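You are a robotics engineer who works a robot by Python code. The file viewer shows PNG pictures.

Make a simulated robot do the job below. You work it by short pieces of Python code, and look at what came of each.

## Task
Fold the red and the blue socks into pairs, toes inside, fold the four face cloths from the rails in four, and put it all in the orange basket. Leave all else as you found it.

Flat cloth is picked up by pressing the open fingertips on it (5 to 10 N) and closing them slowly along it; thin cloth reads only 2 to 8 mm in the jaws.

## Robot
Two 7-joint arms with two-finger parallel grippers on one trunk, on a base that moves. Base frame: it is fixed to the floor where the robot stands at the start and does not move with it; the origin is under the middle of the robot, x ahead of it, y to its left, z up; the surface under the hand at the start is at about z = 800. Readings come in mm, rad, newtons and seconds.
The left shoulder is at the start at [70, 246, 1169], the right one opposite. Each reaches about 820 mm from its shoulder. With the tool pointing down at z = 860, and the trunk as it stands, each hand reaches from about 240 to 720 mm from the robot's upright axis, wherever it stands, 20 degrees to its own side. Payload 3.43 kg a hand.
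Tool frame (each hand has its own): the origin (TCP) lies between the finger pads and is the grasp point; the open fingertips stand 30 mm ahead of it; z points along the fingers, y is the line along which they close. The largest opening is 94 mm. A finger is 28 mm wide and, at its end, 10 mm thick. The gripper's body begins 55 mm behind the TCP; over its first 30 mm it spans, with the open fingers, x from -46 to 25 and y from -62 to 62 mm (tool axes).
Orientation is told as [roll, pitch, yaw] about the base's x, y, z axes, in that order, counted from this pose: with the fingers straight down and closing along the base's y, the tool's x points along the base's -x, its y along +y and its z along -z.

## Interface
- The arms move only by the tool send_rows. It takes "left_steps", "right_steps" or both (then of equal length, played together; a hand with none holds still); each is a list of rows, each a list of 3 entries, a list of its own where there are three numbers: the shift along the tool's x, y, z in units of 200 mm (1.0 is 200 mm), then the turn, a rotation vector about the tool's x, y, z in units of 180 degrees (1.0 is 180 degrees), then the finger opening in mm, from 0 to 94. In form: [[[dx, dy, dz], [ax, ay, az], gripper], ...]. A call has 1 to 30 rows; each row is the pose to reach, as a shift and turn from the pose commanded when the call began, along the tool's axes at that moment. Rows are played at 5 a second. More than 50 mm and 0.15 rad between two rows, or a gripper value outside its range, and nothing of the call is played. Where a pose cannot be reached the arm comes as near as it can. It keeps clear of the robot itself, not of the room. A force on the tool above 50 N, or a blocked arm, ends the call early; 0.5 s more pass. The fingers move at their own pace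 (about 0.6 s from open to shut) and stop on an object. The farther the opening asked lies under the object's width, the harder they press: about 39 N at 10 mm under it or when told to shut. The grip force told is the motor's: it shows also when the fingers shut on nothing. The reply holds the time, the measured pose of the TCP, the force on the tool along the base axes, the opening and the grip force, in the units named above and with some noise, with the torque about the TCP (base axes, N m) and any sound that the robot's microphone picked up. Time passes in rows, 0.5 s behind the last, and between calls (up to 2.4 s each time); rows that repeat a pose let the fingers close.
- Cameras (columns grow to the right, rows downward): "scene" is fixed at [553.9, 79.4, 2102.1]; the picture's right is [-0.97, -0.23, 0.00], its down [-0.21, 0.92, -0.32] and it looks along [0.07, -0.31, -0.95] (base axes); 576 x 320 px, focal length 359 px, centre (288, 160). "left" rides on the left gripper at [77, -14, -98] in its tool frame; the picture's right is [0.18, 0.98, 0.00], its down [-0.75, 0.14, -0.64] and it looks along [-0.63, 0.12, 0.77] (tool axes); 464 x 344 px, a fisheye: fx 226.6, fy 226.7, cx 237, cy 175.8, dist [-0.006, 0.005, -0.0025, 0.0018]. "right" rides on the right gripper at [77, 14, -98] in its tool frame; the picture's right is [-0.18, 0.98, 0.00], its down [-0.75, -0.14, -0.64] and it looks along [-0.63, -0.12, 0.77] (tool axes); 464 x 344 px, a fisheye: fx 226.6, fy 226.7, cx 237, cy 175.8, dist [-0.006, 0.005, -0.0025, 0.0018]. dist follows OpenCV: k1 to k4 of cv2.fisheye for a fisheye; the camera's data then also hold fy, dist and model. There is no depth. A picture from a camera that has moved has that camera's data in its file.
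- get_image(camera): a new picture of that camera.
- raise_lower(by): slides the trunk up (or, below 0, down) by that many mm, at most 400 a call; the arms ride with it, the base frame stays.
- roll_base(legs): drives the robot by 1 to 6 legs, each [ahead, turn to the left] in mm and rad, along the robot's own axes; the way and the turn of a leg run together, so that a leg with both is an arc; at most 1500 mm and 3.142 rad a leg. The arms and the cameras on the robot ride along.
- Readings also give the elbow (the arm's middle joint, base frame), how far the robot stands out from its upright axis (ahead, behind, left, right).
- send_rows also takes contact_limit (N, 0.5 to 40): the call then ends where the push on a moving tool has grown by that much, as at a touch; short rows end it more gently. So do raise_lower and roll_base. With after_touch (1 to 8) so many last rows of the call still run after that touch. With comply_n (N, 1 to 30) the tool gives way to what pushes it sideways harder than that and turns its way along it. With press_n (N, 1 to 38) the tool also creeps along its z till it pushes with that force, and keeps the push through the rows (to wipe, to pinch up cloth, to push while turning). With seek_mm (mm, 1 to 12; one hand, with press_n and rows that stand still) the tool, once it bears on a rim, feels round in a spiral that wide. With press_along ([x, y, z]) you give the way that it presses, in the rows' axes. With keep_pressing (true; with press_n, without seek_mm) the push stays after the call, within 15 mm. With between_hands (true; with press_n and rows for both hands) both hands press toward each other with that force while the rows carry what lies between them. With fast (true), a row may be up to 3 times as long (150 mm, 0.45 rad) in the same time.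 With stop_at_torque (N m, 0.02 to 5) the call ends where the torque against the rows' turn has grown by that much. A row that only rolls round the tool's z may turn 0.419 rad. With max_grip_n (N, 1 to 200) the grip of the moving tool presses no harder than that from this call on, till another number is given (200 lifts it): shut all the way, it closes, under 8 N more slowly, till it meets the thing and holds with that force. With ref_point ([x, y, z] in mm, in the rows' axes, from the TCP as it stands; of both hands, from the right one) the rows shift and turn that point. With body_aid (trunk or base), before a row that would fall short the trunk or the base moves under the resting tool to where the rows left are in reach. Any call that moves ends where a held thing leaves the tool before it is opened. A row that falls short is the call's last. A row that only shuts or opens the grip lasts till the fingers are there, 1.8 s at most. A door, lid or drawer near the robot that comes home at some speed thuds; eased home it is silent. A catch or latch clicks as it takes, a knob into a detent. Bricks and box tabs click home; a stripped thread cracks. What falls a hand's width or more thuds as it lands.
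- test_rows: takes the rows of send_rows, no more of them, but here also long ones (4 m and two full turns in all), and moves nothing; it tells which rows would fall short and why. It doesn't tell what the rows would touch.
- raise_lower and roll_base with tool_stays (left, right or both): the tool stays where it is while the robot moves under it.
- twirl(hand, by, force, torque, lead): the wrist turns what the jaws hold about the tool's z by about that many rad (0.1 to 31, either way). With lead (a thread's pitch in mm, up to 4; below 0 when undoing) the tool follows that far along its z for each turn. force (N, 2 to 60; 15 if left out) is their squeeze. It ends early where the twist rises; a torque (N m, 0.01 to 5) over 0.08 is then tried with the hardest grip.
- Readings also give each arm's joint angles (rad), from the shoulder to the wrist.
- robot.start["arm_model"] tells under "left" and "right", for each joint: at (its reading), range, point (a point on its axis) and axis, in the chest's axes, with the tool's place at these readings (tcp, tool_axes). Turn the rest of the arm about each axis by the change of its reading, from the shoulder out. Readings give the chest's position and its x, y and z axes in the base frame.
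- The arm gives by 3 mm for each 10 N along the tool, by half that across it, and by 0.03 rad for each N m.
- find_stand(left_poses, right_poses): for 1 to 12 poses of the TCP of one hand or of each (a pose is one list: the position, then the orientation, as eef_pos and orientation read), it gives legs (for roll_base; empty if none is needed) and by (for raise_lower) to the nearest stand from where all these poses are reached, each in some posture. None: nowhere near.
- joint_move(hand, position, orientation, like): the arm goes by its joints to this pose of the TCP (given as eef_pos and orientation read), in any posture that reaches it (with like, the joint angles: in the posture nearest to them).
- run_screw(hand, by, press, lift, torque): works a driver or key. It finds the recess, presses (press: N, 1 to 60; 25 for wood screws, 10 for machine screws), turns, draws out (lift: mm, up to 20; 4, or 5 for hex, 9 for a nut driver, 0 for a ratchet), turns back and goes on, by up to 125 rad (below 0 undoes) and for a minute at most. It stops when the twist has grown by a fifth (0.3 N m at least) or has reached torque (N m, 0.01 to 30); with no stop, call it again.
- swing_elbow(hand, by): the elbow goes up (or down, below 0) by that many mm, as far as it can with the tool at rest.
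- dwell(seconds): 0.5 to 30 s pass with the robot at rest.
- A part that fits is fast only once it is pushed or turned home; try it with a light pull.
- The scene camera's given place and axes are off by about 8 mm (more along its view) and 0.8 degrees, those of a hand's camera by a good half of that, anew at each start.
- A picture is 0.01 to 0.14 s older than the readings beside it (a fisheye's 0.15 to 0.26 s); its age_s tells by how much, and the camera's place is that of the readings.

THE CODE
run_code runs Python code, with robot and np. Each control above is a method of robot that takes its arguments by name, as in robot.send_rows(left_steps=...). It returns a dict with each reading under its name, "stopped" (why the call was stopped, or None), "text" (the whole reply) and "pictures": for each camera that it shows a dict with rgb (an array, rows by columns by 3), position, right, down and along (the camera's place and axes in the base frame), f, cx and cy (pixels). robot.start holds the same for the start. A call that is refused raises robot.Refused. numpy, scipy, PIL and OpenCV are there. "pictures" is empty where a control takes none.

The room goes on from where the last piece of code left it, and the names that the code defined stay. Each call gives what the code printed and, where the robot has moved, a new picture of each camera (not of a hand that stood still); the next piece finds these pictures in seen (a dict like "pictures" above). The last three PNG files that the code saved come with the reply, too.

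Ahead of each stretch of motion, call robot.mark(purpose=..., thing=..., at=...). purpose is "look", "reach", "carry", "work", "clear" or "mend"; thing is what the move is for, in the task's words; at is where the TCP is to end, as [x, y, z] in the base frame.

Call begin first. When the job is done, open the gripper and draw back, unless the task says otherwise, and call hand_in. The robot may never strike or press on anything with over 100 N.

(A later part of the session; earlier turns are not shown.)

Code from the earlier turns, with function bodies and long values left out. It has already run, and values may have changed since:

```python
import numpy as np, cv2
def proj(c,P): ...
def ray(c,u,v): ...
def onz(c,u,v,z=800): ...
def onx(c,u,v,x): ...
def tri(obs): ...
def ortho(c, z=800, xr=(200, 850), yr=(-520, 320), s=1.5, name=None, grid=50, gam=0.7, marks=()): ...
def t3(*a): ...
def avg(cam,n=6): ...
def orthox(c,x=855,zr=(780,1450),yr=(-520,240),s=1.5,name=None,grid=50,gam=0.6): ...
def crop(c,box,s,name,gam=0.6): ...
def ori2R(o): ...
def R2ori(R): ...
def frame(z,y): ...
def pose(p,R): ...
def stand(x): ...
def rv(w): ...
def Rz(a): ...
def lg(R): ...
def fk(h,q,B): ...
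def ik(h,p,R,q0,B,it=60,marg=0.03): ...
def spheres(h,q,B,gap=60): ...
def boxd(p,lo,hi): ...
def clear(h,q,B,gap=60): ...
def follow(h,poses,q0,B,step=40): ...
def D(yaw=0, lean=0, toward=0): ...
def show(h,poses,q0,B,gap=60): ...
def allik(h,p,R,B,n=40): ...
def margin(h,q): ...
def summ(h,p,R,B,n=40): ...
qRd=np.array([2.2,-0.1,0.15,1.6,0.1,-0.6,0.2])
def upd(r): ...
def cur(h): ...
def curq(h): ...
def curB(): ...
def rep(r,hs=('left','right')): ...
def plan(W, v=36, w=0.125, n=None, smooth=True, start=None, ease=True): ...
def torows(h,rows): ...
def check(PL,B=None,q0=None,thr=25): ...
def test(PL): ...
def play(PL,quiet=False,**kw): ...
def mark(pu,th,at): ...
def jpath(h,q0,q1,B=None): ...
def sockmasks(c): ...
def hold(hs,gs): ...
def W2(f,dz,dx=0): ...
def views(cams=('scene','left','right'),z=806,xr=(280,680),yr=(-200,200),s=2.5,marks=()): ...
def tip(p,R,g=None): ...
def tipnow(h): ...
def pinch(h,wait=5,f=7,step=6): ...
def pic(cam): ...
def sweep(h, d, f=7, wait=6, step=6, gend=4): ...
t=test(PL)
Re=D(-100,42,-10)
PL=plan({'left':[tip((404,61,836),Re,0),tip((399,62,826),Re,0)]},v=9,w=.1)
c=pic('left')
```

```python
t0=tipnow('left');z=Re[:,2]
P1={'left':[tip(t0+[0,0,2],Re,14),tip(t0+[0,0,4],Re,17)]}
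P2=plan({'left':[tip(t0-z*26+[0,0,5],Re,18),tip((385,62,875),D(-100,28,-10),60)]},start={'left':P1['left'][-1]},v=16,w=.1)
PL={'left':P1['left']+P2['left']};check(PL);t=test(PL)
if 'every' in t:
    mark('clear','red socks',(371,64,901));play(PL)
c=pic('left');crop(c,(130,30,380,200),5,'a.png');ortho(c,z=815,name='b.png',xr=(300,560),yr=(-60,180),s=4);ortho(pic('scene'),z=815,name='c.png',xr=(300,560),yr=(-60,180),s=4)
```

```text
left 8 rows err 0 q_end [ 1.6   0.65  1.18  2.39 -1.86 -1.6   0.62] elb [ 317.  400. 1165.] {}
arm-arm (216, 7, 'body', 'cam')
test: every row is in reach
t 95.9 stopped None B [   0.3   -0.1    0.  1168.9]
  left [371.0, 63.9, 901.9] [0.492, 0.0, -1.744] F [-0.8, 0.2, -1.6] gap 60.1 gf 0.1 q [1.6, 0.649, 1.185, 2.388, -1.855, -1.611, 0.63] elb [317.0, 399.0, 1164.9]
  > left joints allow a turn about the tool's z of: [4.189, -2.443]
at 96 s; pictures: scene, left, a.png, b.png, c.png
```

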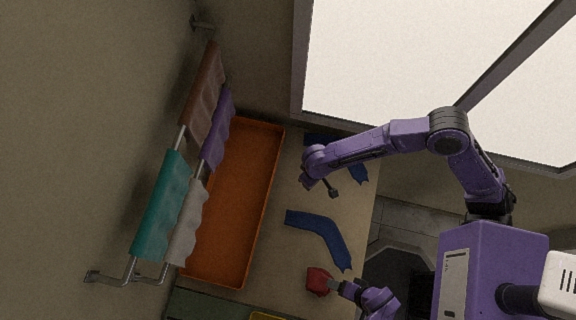

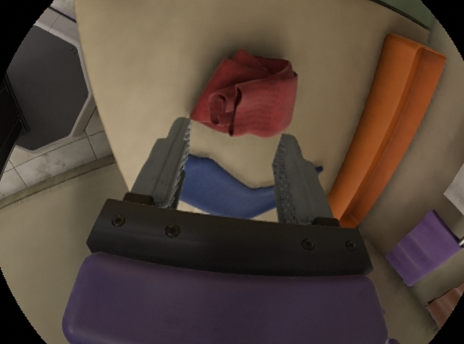

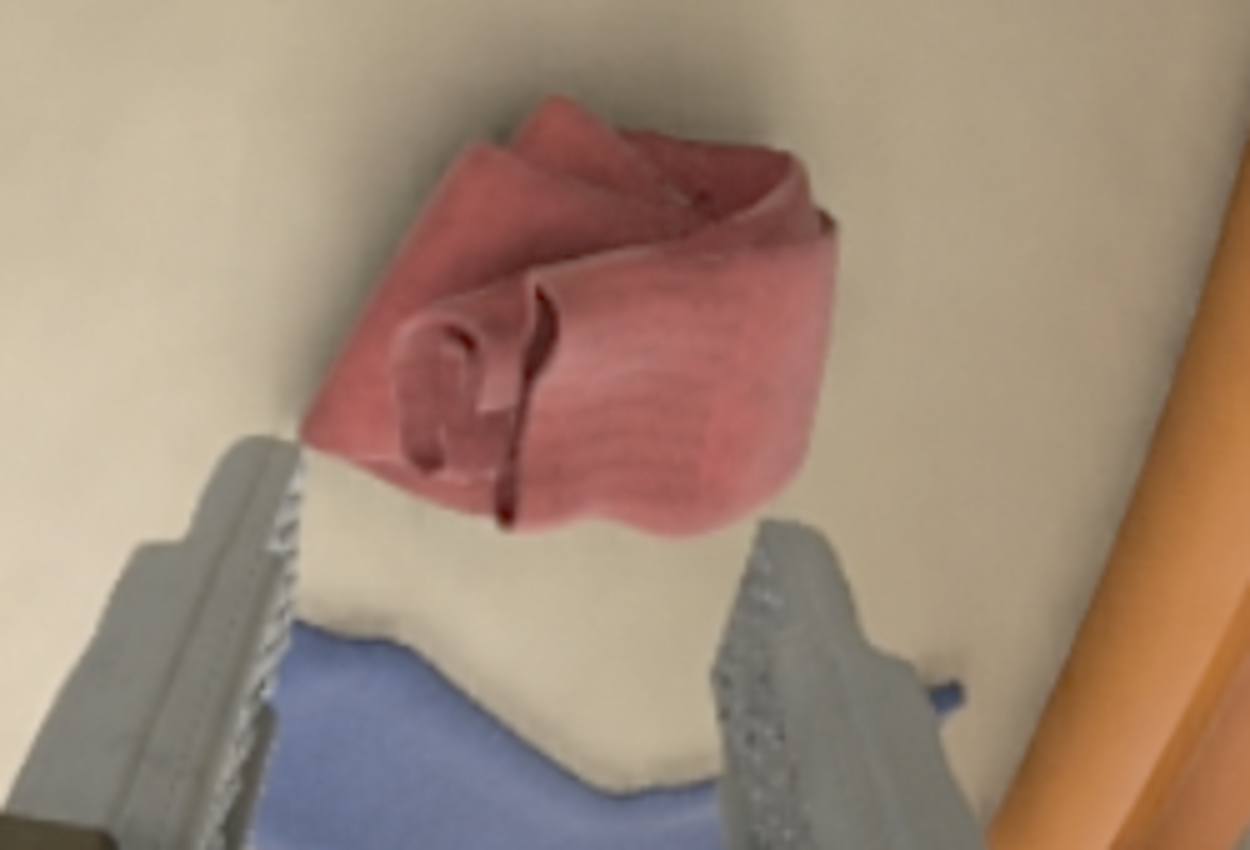

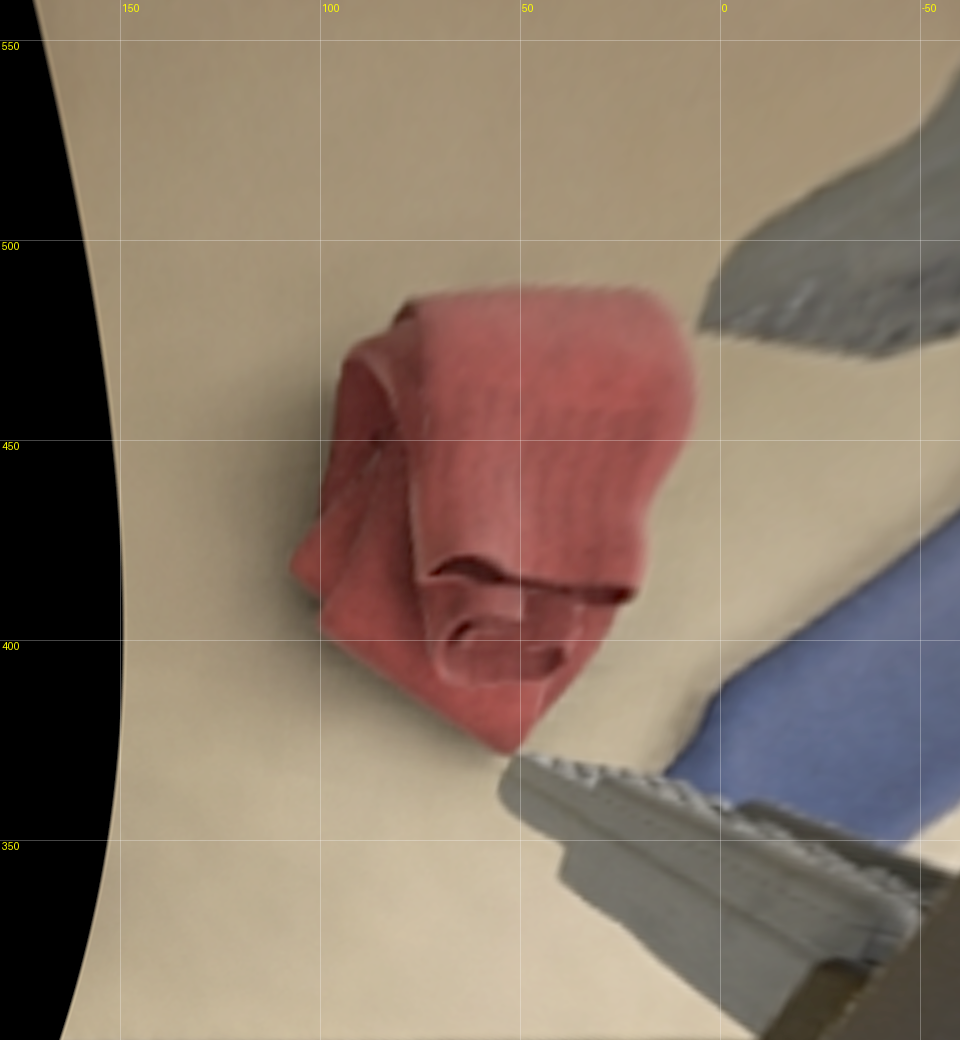

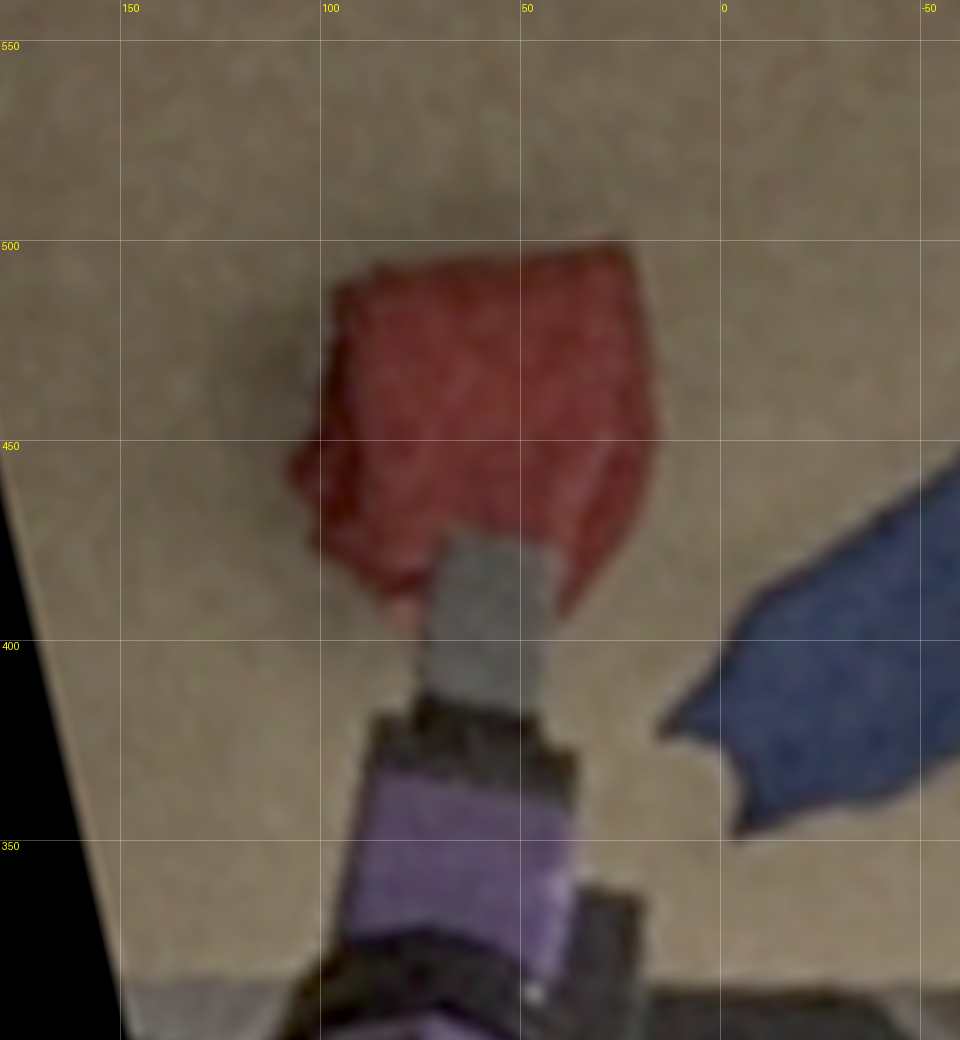

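```python
def scoop(h,A,az,ln,g0,yaw,zA_end,gend=14,n=7,ztab=800.5):
    # finger A stays over the point A (x,y); finger B slides on the table toward it
    R=D(yaw,ln,az);d=np.array([np.cos(np.radians(az)),np.sin(np.radians(az)),0]);s,c=np.sin(np.radians(ln)),np.cos(np.radians(ln))
    def at(g):
        cz=max(ztab+(g/2+10)*s,zA_end-g/2*s)
        p=np.array([A[0],A[1],0.])-d*g/2*c;p[2]=cz;return p
    gs=np.linspace(g0,gend,n+1)
    return R,at(g0),[tip(at(g),R,g) for g in gs[1:]]+[tip(at(gend),R,0)]*3
R,c0,rows=scoop('left',(436,52),-10,28,76,-100,816)
print(c0)
PL=plan({'left':[tip(c0+[0,0,20],R,76),tip(c0,R,76)]},v=14);check(PL)
mark('reach','red socks',rows[-1][0]);r=play(PL)
crop(pic('left'),(130,30,380,200),5,'a.png')
```

```text
[402.96  57.83 823.03]
left 6 rows err 0 q_end [ 1.49  0.61  1.13  2.25 -2.02 -1.51  0.58] elb [ 321.  389. 1136.] {}
arm-arm (214, 1, 'body', 'cam')
t 97.5 stopped None B [   0.2   -0.1    0.  1168.4]
  left [389.7, 60.2, 848.8] [0.485, 0.0, -1.742] F [-1.0, 0.9, 0.4] gap 76.0 gf 0.0 q [1.496, 0.604, 1.124, 2.248, -2.014, -1.506, 0.579] elb [322.0, 389.0, 1136.0]
  > left joints allow a turn about the tool's z of: [4.189, -2.618]
at 98 s; pictures: scene, left, a.png
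```

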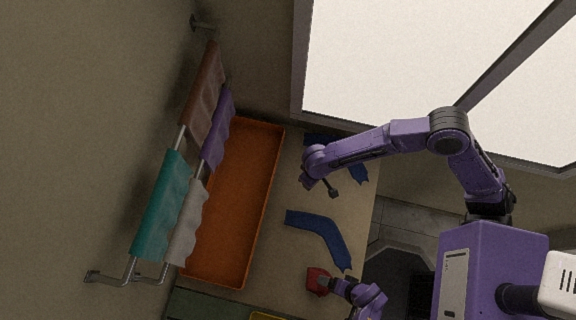

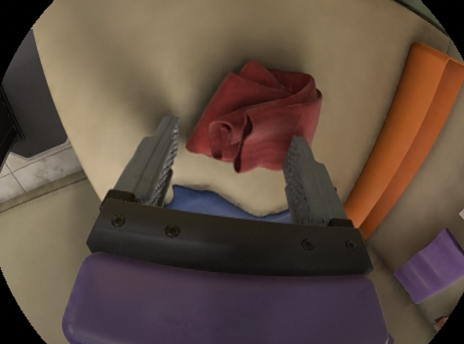

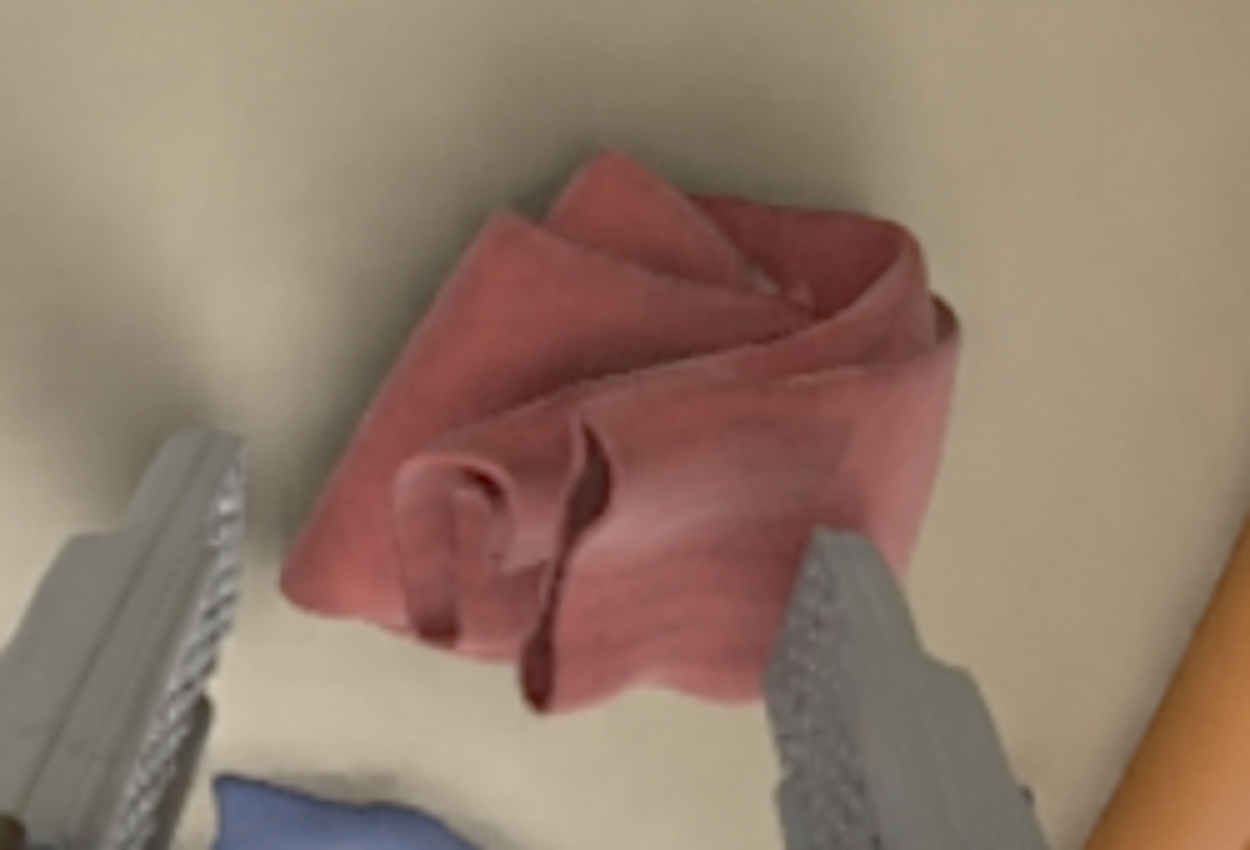

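```python
R,c0,rows=scoop('left',(441,51),-10,28,76,-100,816,n=8)
r=play({'left':rows})
crop(pic('left'),(130,30,380,200),5,'a.png')
```

```text
t 100.4 stopped None B [  -0.1   -0.2    0.  1168.4]
  left [421.0, 54.3, 841.0] [0.494, 0.002, -1.747] F [-0.4, 0.3, 3.0] gap 8.4 gf 34.1 q [1.475, 0.579, 1.15, 2.138, -2.023, -1.44, 0.487] elb [325.0, 382.0, 1132.0]
  > left joints allow a turn about the tool's z of: [4.189, -3.491]
at 101 s; pictures: scene, left, a.png
```

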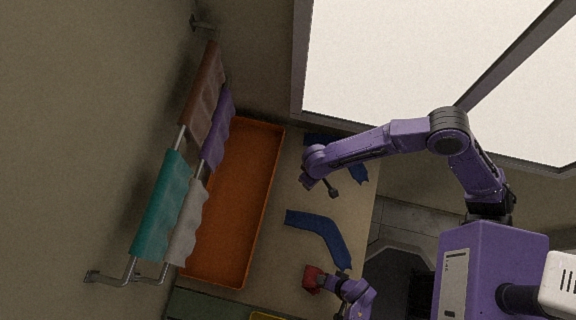

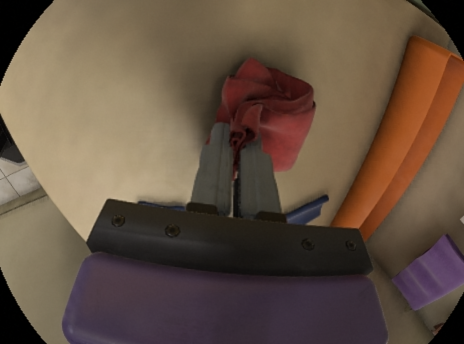

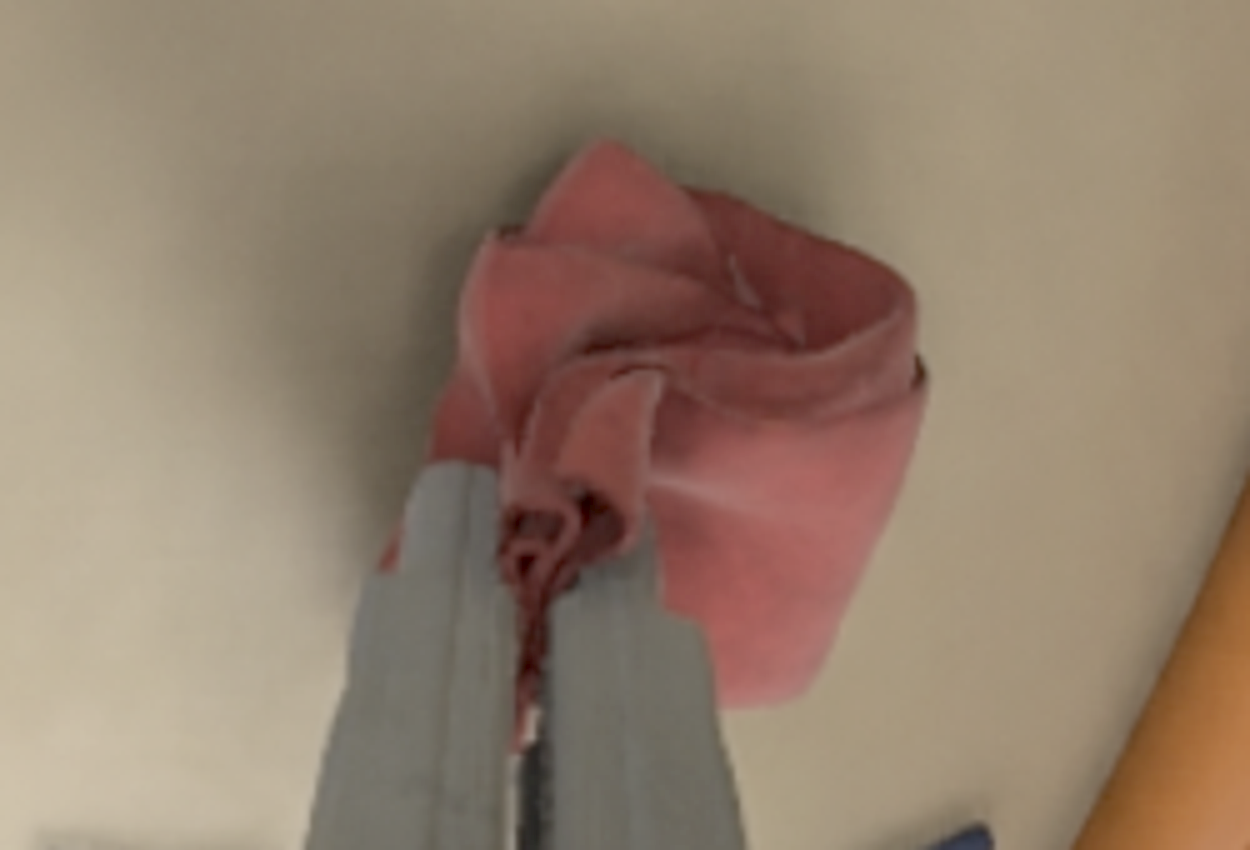

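```python
for B in [(81,-40,-0.46,1169),(81,-40,-0.46,1255),(55,-27,-0.46,1210),(0,0,-0.46,1169),(0,0,-0.46,1230)]:
    print(B)
    show('left',[tip((790,70,820),D(-100,28,-10))[:2],((500,-150,950),D(-54)),((367,-351,830),D(-52)),((369,-28,835),D(-54)),tip((366,-32,805),D(36,5,-54))[:2],tip((467,-115,822),D(52,38,143))[:2],tip((575,-125,805),D(-90,7,180))[:2],tip((399,-98,826),D(-105,42,-15))[:2]],curq('left'),B,gap=30)
    show('right',[((586,-437,830),D(-90,15,-90)),((584,-131,835),D(-93,10,-30))],qRd+[0,0,0,0,0,0,1.4],B,gap=30)
```

```text
(81, -40, -0.46, 1169)
l [776, 72, 846] err 0/0 [1.59, 1.17, 1.11, 1.66, -1.82, -0.96, -0.26] elb [491, 318, 1159] {'rimN': (18, 'body')}
l [500, -150, 950] err 0/0 [1.84, 0.63, 1.21, 2.0, -1.0, -1.55, 1.29] elb [538, 173, 1225] {}
l [367, -351, 830] err 0/0 [1.51, -0.21, 1.19, 1.29, -1.12, -1.42, 1.47] elb [461, -52, 1140] {}
l [369, -28, 835] err 6/6 [1.73, 0.75, 0.83, 2.48, -1.66, -1.3, 1.68] elb [537, 211, 1186] {}
l [364, -30, 835] err 22/22 [-0.15, 0.58, 2.46, 2.48, -1.88, -2.44, 2.97] elb [303, 284, 916] {'yellow': (6, 'upper')}
l [482, -126, 846] err 153/188 [1.14, -0.37, 2.54, 0.06, -1.35, -2.83, 2.97] elb [423, -69, 1082] {'table': (11, 'body')}
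l [579, -125, 835] err 222/222 [1.22, -0.37, 2.54, 0.06, -2.05, -2.0, -0.04] elb [429, -72, 1101] {'rimN': (7, 'body')}
l [380, -93, 848] err 475/481 [0.26, -0.37, 0.71, 0.06, -2.83, -1.51, 1.43] elb [240, 19, 909] {'table': (-4, 'fore')}
r [586, -437, 830] err 0/0 [1.83, -0.34, -0.04, 0.96, 0.08, -0.96, 1.81] elb [321, -326, 1210] {'wallR': (26, 'body'), 'frame': (8, 'body')}
r [584, -131, 835] err 0/0 [1.71, -0.37, 0.86, 1.05, -0.9, -1.13, 2.79] elb [325, -295, 1187] {}
(81, -40, -0.46, 1255)
l [776, 72, 846] err 0/0 [1.44, 1.03, 1.03, 1.48, -1.98, -0.74, -0.19] elb [508, 285, 1218] {'rimN': (18, 'body')}
l [500, -150, 950] err 0/0 [1.62, 0.6, 1.18, 1.93, -1.24, -1.45, 1.28] elb [544, 162, 1258] {}
l [367, -351, 830] err 0/0 [1.25, -0.26, 1.17, 1.09, -1.33, -1.36, 1.38] elb [438, -53, 1159] {}
l [369, -28, 835] err 0/0 [1.49, 0.67, 0.77, 2.29, -1.93, -1.2, 1.7] elb [538, 191, 1215] {}
l [364, -30, 835] err 0/0 [0.36, 0.93, 1.83, 2.33, -2.12, -1.73, 2.97] elb [416, 310, 1075] {}
l [482, -126, 846] err 103/112 [0.71, -0.09, 2.54, 0.67, -1.37, -2.83, 2.97] elb [419, 21, 1054] {'table': (9, 'body')}
l [579, -125, 835] err 0/67 [0.44, 0.31, 2.53, 1.48, -1.78, -2.18, 0.22] elb [411, 151, 1011] {}
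l [380, -93, 848] err 0/0 [0.33, 0.64, 1.59, 2.2, -2.82, -2.09, 0.85] elb [392, 246, 1018] {}
r [586, -437, 830] err 0/0 [1.51, -0.33, -0.13, 0.66, 0.05, -0.97, 1.84] elb [319, -333, 1209] {'wallR': (26, 'body'), 'frame': (8, 'body')}
r [584, -131, 835] err 0/0 [1.35, -0.37, 0.98, 0.81, -1.23, -1.19, 2.77] elb [316, -288, 1181] {}
(55, -27, -0.46, 1210)
l [776, 72, 846] err 0/0 [1.5, 1.02, 1.09, 1.45, -1.82, -0.83, -0.31] elb [485, 294, 1184] {'rimN': (18, 'body')}
l [500, -150, 950] err 0/0 [1.74, 0.57, 1.19, 1.86, -1.08, -1.49, 1.2] elb [516, 169, 1242] {}
l [367, -351, 830] err 0/0 [1.38, -0.26, 1.17, 1.09, -1.18, -1.39, 1.33] elb [421, -45, 1148] {}
l [369, -28, 835] err 0/0 [1.67, 0.7, 0.79, 2.34, -1.73, -1.2, 1.6] elb [514, 210, 1212] {}
l [364, -30, 835] err 0/0 [0.28, 0.89, 2.07, 2.39, -1.92, -1.94, 2.96] elb [382, 318, 1019] {}
l [482, -126, 846] err 101/128 [0.99, -0.21, 2.54, 0.3, -1.33, -2.83, 2.97] elb [415, -16, 1078] {'table': (19, 'body')}
l [579, -125, 835] err 0/81 [0.6, 0.34, 2.47, 1.45, -1.61, -2.26, 0.31] elb [419, 155, 992] {}
l [380, -93, 848] err 0/0 [0.17, 0.6, 1.86, 2.29, -2.83, -2.1, 0.61] elb [336, 265, 960] {}
r [586, -437, 830] err 0/0 [1.51, -0.29, -0.08, 0.49, 0.08, -1.16, 1.85] elb [291, -329, 1163] {'wallR': (26, 'body'), 'frame': (8, 'body')}
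r [584, -131, 835] err 0/0 [1.43, -0.37, 1.01, 0.77, -1.12, -1.26, 2.71] elb [295, -277, 1158] {}
(0, 0, -0.46, 1169)
l [776, 72, 846] err 0/0 [1.51, 0.87, 1.19, 1.2, -1.59, -0.91, -0.51] elb [447, 282, 1145] {'rimN': (18, 'body')}
l [500, -150, 950] err 0/0 [1.81, 0.49, 1.19, 1.63, -0.91, -1.55, 1.04] elb [458, 173, 1223] {}
l [367, -351, 830] err 0/0 [1.46, -0.33, 1.17, 0.85, -0.98, -1.46, 1.14] elb [355, -33, 1128] {}
l [369, -28, 835] err 0/0 [1.82, 0.71, 0.84, 2.24, -1.46, -1.19, 1.37] elb [456, 241, 1207] {}
l [364, -30, 835] err 0/0 [0.55, 0.86, 2.07, 2.3, -1.65, -2.01, 2.97] elb [370, 318, 999] {}
l [482, -126, 846] err 0/0 [1.39, 0.19, 1.29, 0.93, -0.38, -2.24, 2.9] elb [438, 88, 1110] {}
l [579, -125, 835] err 0/0 [1.07, 0.43, 1.96, 1.18, -1.31, -1.95, 0.19] elb [435, 165, 1046] {}
l [380, -93, 848] err 0/0 [0.84, 0.64, 1.54, 2.27, -2.26, -2.2, 0.95] elb [405, 241, 1002] {}
r [586, -437, 830] err 360/360 [1.13, -0.15, -0.3, 0.06, 0.44, -1.78, 1.98] elb [191, -330, 1020] {'wallR': (-2, 'body'), 'frame': (7, 'fore'), 'table': (-42, 'cam')}
r [584, -131, 835] err 21/103 [1.24, -0.37, 1.66, 0.53, -1.61, -1.54, 2.57] elb [233, -242, 1088] {}
(0, 0, -0.46, 1230)
l [776, 72, 846] err 0/0 [1.4, 0.78, 1.15, 1.06, -1.62, -0.76, -0.55] elb [450, 258, 1179] {'rimN': (18, 'body')}
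l [500, -150, 950] err 0/0 [1.69, 0.47, 1.17, 1.59, -1.05, -1.45, 1.02] elb [461, 165, 1251] {}
l [367, -351, 830] err 0/0 [1.15, -0.37, 1.45, 0.63, -1.39, -1.53, 1.07] elb [324, -34, 1122] {}
l [369, -28, 835] err 0/0 [1.23, 0.83, 1.25, 2.12, -1.67, -1.46, 1.36] elb [438, 276, 1150] {}
l [364, -30, 835] err 0/0 [1.14, 0.88, 1.32, 2.18, -1.81, -1.45, 2.95] elb [428, 291, 1137] {}
l [482, -126, 846] err 0/0 [1.24, 0.09, 1.34, 0.71, -0.54, -2.19, 2.77] elb [416, 67, 1130] {}
l [579, -125, 835] err 0/0 [1.09, 0.39, 1.76, 1.04, -1.33, -1.69, 0.03] elb [433, 153, 1107] {}
l [380, -93, 848] err 0/0 [0.92, 0.6, 1.33, 2.13, -2.4, -2.0, 1.0] elb [412, 227, 1070] {}
r [586, -437, 830] err 441/441 [0.97, -0.15, -0.17, 0.06, 0.24, -1.7, 1.94] elb [168, -315, 1044] {'wallR': (26, 'body'), 'table': (-38, 'cam')}
r [584, -131, 835] err 79/216 [1.08, -0.37, 1.9, 0.42, -1.98, -1.46, 2.51] elb [221, -238, 1115] {}
at 101 s; pictures: none, as the robot has not moved
```

```python
t0=tipnow('left');R=cur('left')[1]
PL=plan({'left':[tip(t0+[3,0,40],R,0),tip((500,65,915),R,0),tip((640,75,930),D(-100,30,-10),0)]},v=28)
check(PL);mark('carry','red socks',(776,72,846));play(PL)
crop(pic('left'),(130,30,380,200),5,'a.png')
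```

```text
left 12 rows err 0 q_end [ 1.61  0.51  1.38  1.55 -1.61 -1.28 -0.21] elb [ 337.  362. 1174.] {}
arm-arm (183, 4, 'body', 'cam')
t 103.8 stopped None B [   0.1   -0.     0.  1168.8]
  left [625.3, 77.7, 953.2] [0.518, -0.003, -1.745] F [-0.5, 0.9, -0.3] gap 8.4 gf 32.7 q [1.613, 0.508, 1.379, 1.545, -1.611, -1.272, -0.216] elb [337.0, 362.0, 1174.0]
  > left joints allow a turn about the tool's z of: [2.793, -3.142]
at 104 s; pictures: scene, left, a.png
```

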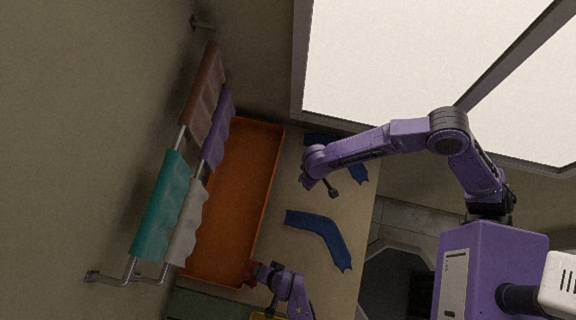

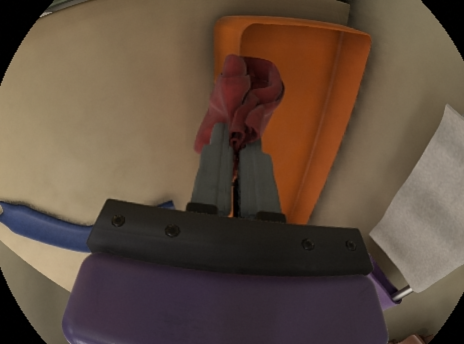

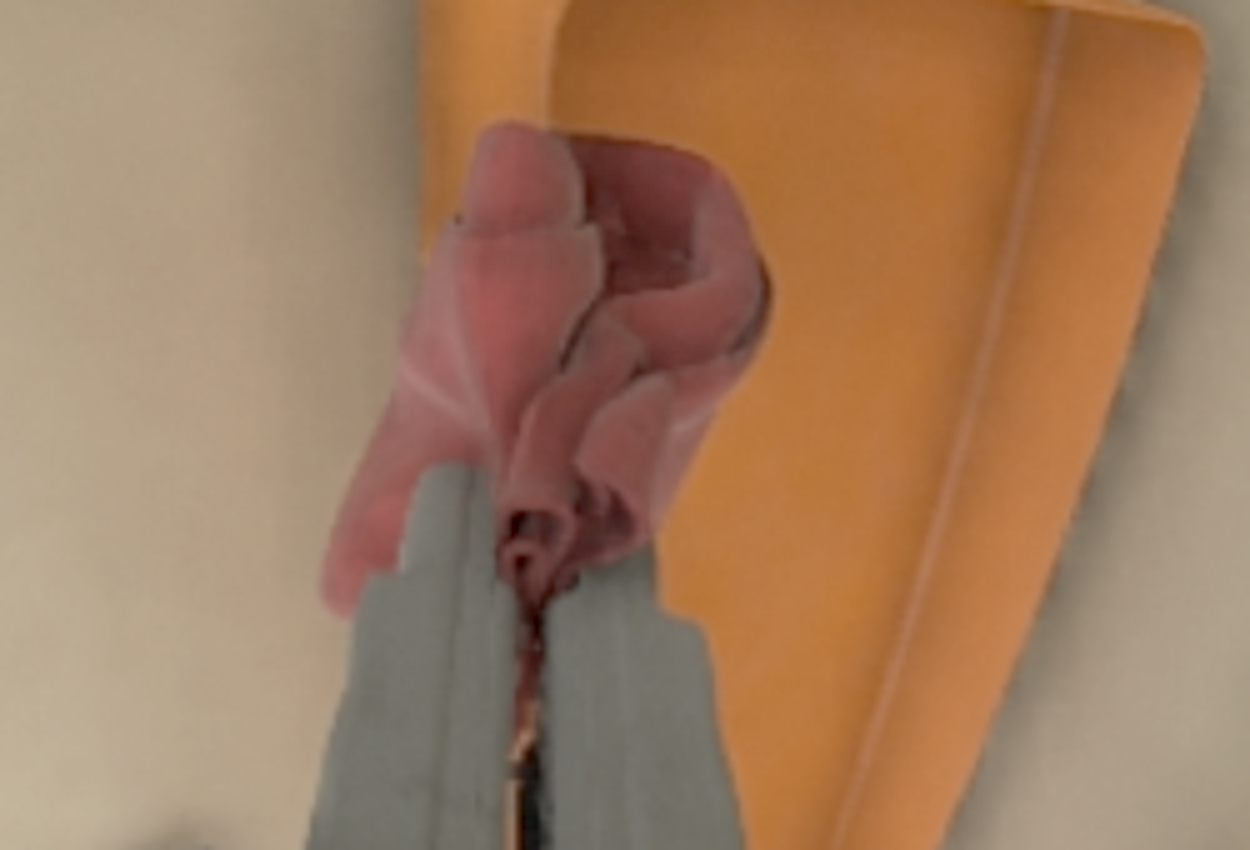

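```python
A4=dict(seen)
mark('carry','red socks',(776,72,846))
r=rep(robot.roll_base(legs=[[0,-0.46],[65,0]],tool_stays='both'))
```

```text
t 110.0 stopped None B [  57.9   -28.9    -0.47 1168.4 ]
  left [625.0, 77.9, 953.0] [0.517, 0.003, -1.747] F [0.1, -0.6, -0.2] gap 8.4 gf 33.0 q [1.735, 1.529, 1.237, 2.299, -1.747, -1.44, 0.028] elb [398.0, 398.0, 1166.0]
  right [538.6, -239.9, 979.2] [0.002, -0.002, -0.531] F [-0.1, -0.1, -1.0] gap 41.2 gf 0.0 q [2.258, -0.216, 0.59, 1.318, -0.066, -1.171, 1.145] elb [251.0, -315.0, 1327.0]
at 110 s; pictures: scene
```

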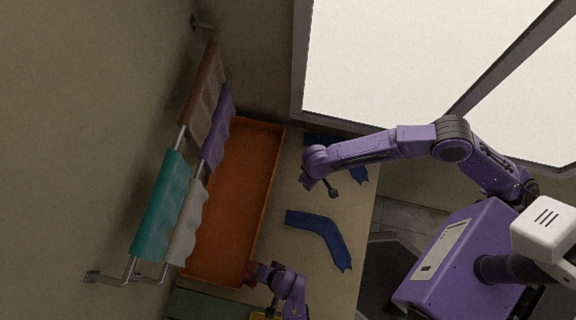

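```python
Rp=D(-95,36,-5)
PL=plan({'left':[tip((780,72,922),D(-95,34,-5),0),tip((836,70,872),Rp,0),tip((824,70,840),Rp,0),tip((806,70,822),Rp,0)]},v=22)
check(PL);t=test(PL)
if 'every' in t:
    mark('carry','red socks',tip((806,70,822),Rp)[0]);play(PL)
c=pic('left');crop(c,(130,30,380,200),5,'a.png');crop(c,(320,100,464,344),5,'b.png');A5=c
```

```text
left 14 rows err 0 q_end [ 1.5   1.1   1.18  1.58 -2.03 -0.94 -0.05] elb [ 480.  310. 1147.] {'rimN': (11, 'body')}
arm-arm (210, 0, 'fore', 'cam')
test: every row is in reach
t 113.2 stopped None B [  57.5   -28.7    -0.47 1168.3 ]
  left [788.8, 71.8, 847.1] [0.63, 0.0, -1.656] F [0.5, 0.2, 1.1] gap 8.4 gf 32.6 q [1.524, 1.1, 1.154, 1.576, -2.03, -0.93, -0.049] elb [480.0, 309.0, 1149.0]
  > left joints allow a turn about the tool's z of: [4.363, -3.142]
at 113 s; pictures: scene, left, a.png, b.png
```

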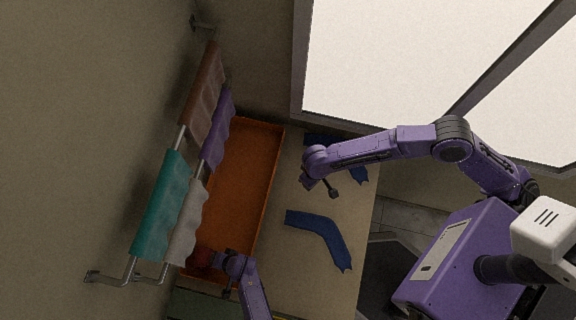

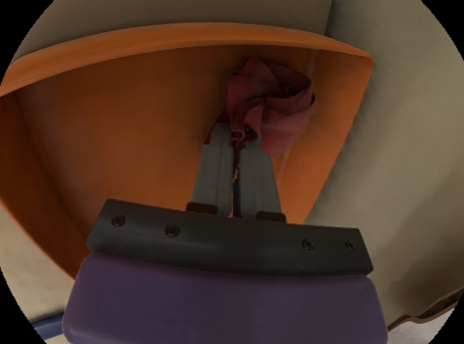

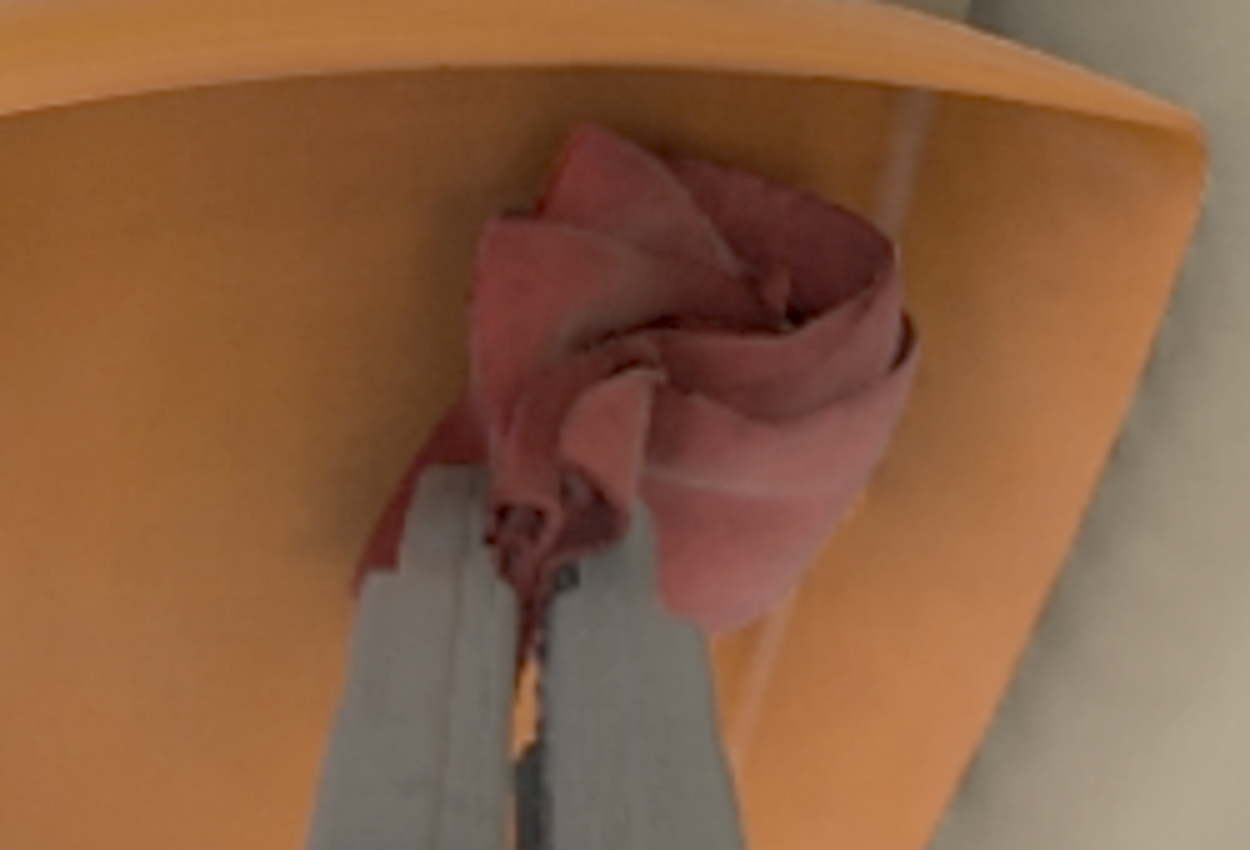

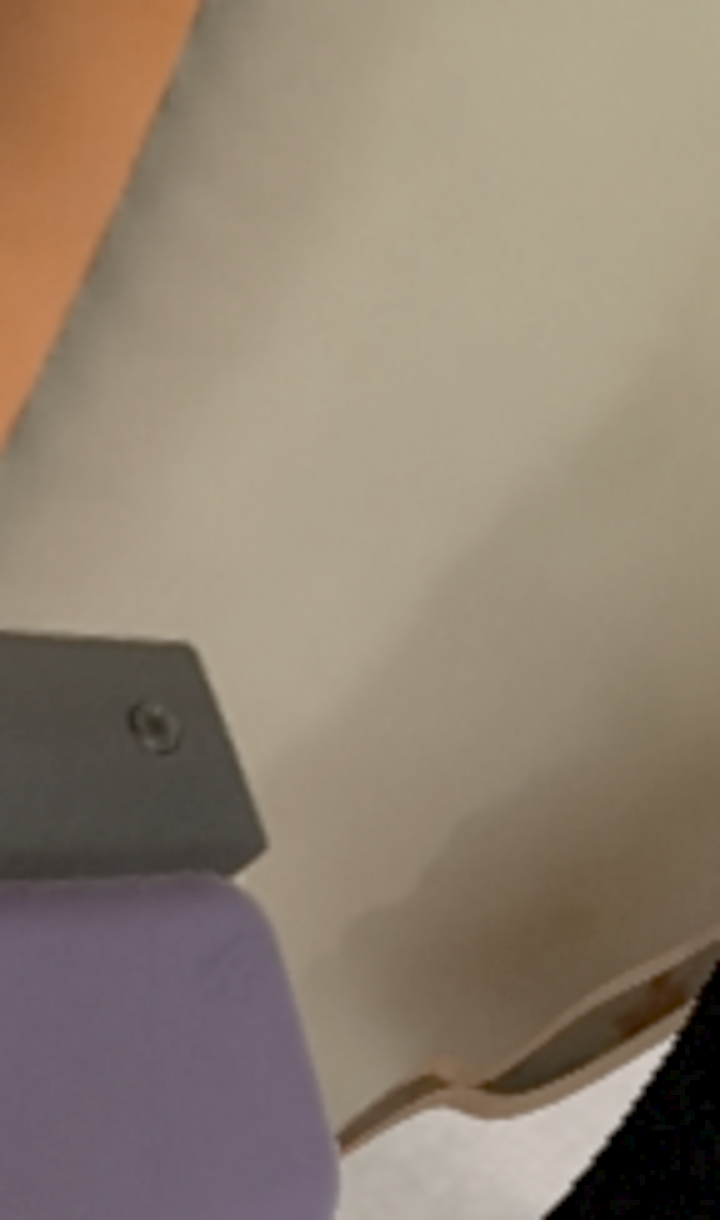

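```python
t0=tipnow('left');z=Rp[:,2]
P1={'left':[tip(t0+[-1,0,2],Rp,18),tip(t0+[-3,0,5],Rp,28)]}
P2=plan({'left':[tip(t0-z*35+[-4,0,10],Rp,30),tip((735,55,925),D(-90,30,-5),34)]},start={'left':P1['left'][-1]},v=24,w=.1)
PL={'left':P1['left']+P2['left']};check(PL)
mark('clear','red socks',(720,56,950));play(PL)
c=pic('left');crop(c,(130,10,380,180),5,'a.png');crop(c,(320,100,464,344),5,'b.png');A6=c
```

```text
left 9 rows err 0 q_end [ 1.74  1.26  1.23  1.91 -1.69 -1.35  0.08] elb [ 454.  347. 1178.] {'rimN': (13, 'body')}
arm-arm (204, 8, 'fore', 'body')
t 115.9 stopped None B [  57.7   -28.7    -0.47 1168.6 ]
  left [719.5, 56.3, 950.0] [0.524, -0.047, -1.583] F [-0.3, 0.1, -0.9] gap 34.4 gf 0.0 q [1.721, 1.265, 1.248, 1.918, -1.698, -1.349, 0.077] elb [453.0, 347.0, 1176.0]
  > left joints allow a turn about the tool's z of: [2.967, -2.793]
at 116 s; pictures: scene, left, a.png, b.png
```

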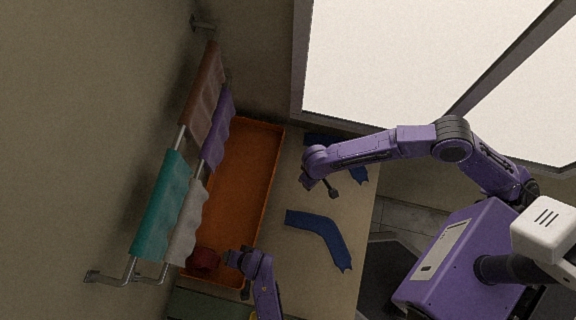

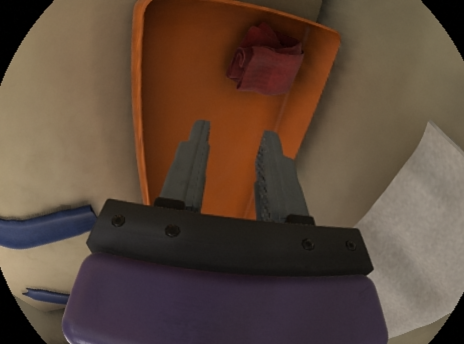

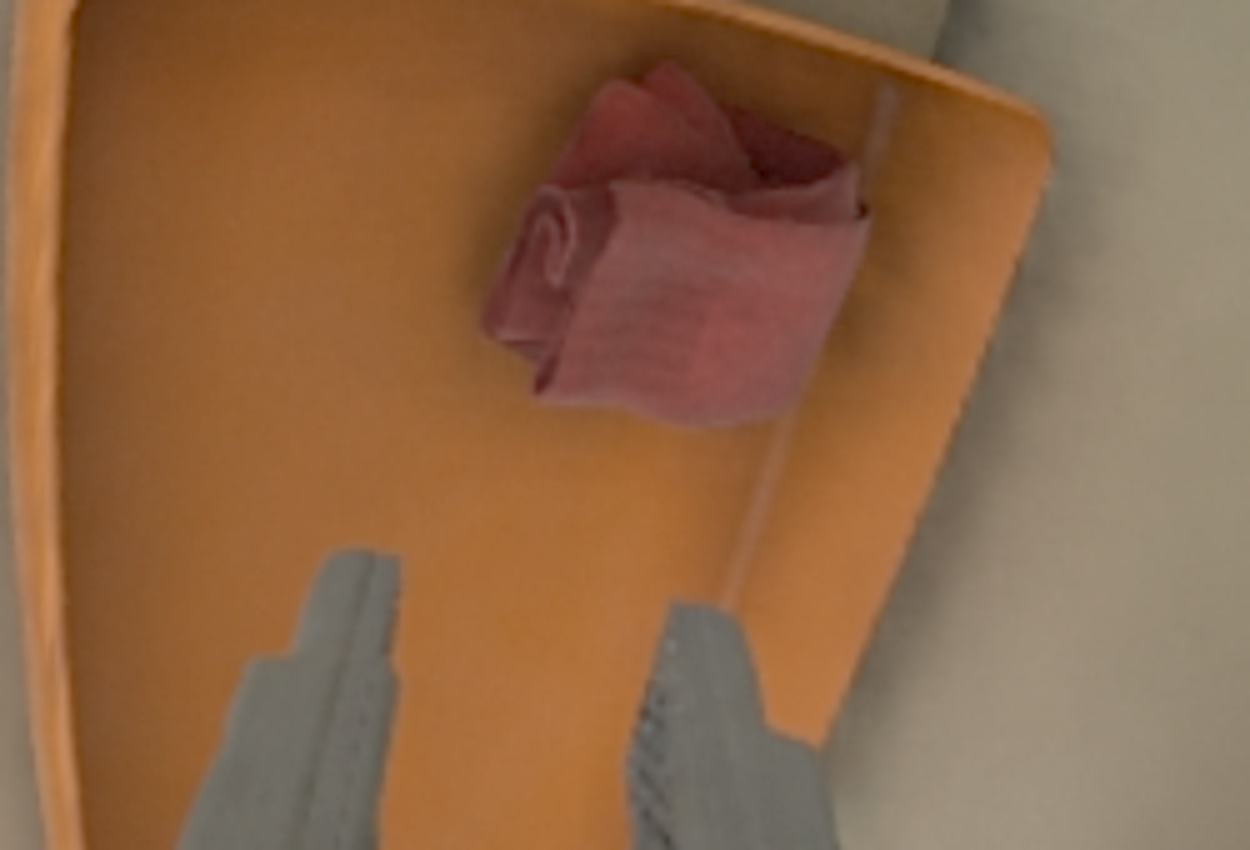

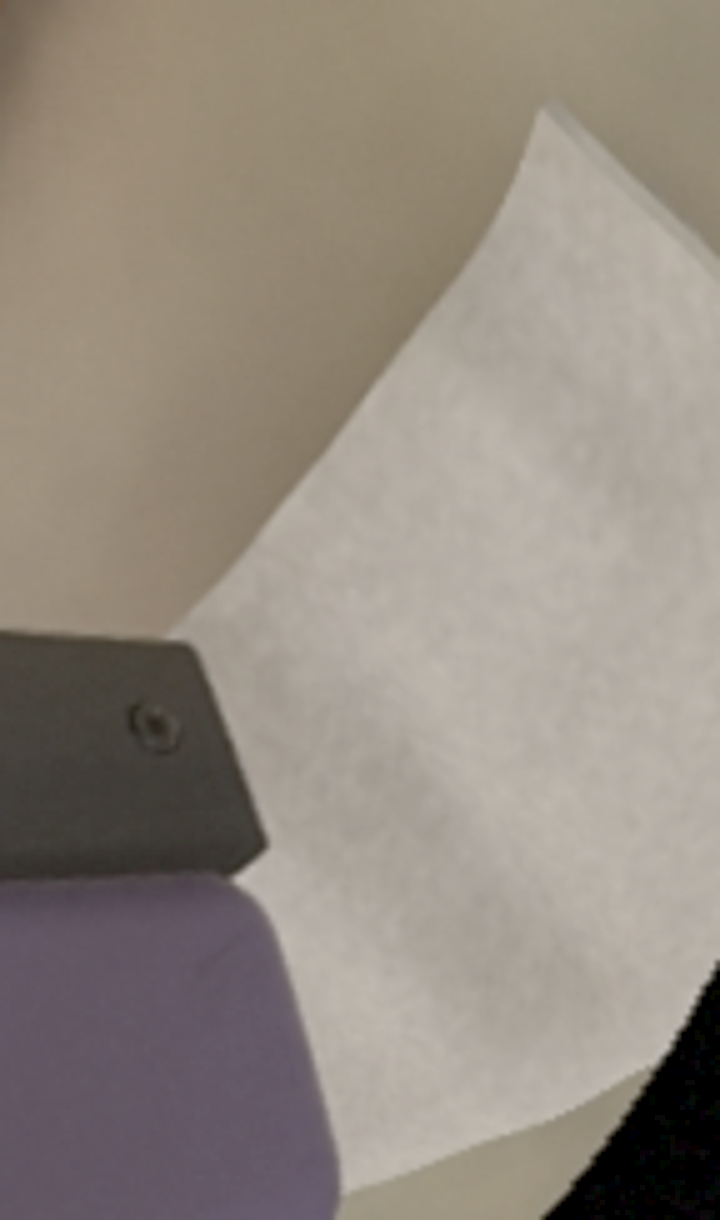

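```python
RLb=D(-142,4,-52);RRb=D(-88,17,-90)
PL=plan({'left':[tip((590,-10,930),D(-105,15,-30),30),tip((430,-200,900),D(-130,6,-52),30),tip((360,-338,845),RLb,30)],
         'right':[tip((560,-300,935),D(-50,6,-90),32),tip((585,-390,890),D(-78,14,-90),30),tip((594,-438,835),RRb,30)]})
check(PL,thr=30);t=test(PL)
```

```text
left 18 rows err 0 q_end [ 1.51 -0.09  1.33  1.43 -1.21 -1.55 -0.  ] elb [ 460.  -19. 1144.] {}
right 18 rows err 0 q_end [ 1.76 -0.31  0.05  0.72 -0.02 -1.19  1.88] elb [ 296. -325. 1192.] {'frame': (17, 'body')}
arm-arm (-12, 17, 'fore', 'fore')
test: every row is in reach
at 116 s; pictures: scene
```

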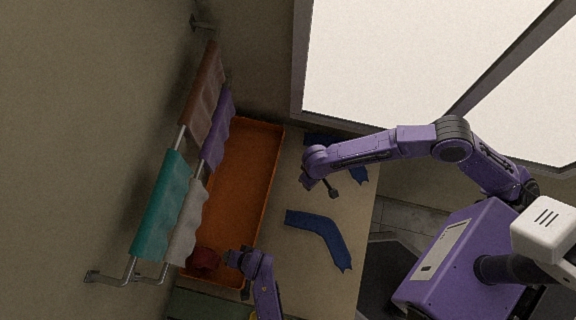

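```python
mark('reach','blue sock',(360,-340,832));play(PL)
ortho(pic('left'),z=803,name='a.png',xr=(290,480),yr=(-480,-260),s=4);ortho(pic('right'),z=803,name='b.png',xr=(490,690),yr=(-520,-340),s=4)
```

```text
t 120.0 stopped None B [  57.4   -28.7    -0.47 1168.3 ]
  left [357.0, -335.2, 875.7] [0.065, 0.002, -2.482] F [0.0, 0.1, 0.4] gap 31.3 gf 0.1 q [1.508, -0.094, 1.337, 1.435, -1.203, -1.56, 0.0] elb [460.0, -19.0, 1144.0]
  right [593.6, -429.9, 863.8] [-0.007, -0.295, -1.536] F [-0.6, -0.3, -0.7] gap 31.3 gf 0.1 q [1.759, -0.244, 0.199, 0.73, -0.188, -1.206, 1.946] elb [293.0, -339.0, 1192.0]
  > left joints allow a turn about the tool's z of: [2.967, -3.316]
  > right joints allow a turn about the tool's z of: [1.222, -5.236]
at 120 s; pictures: scene, right, left, a.png, b.png
```

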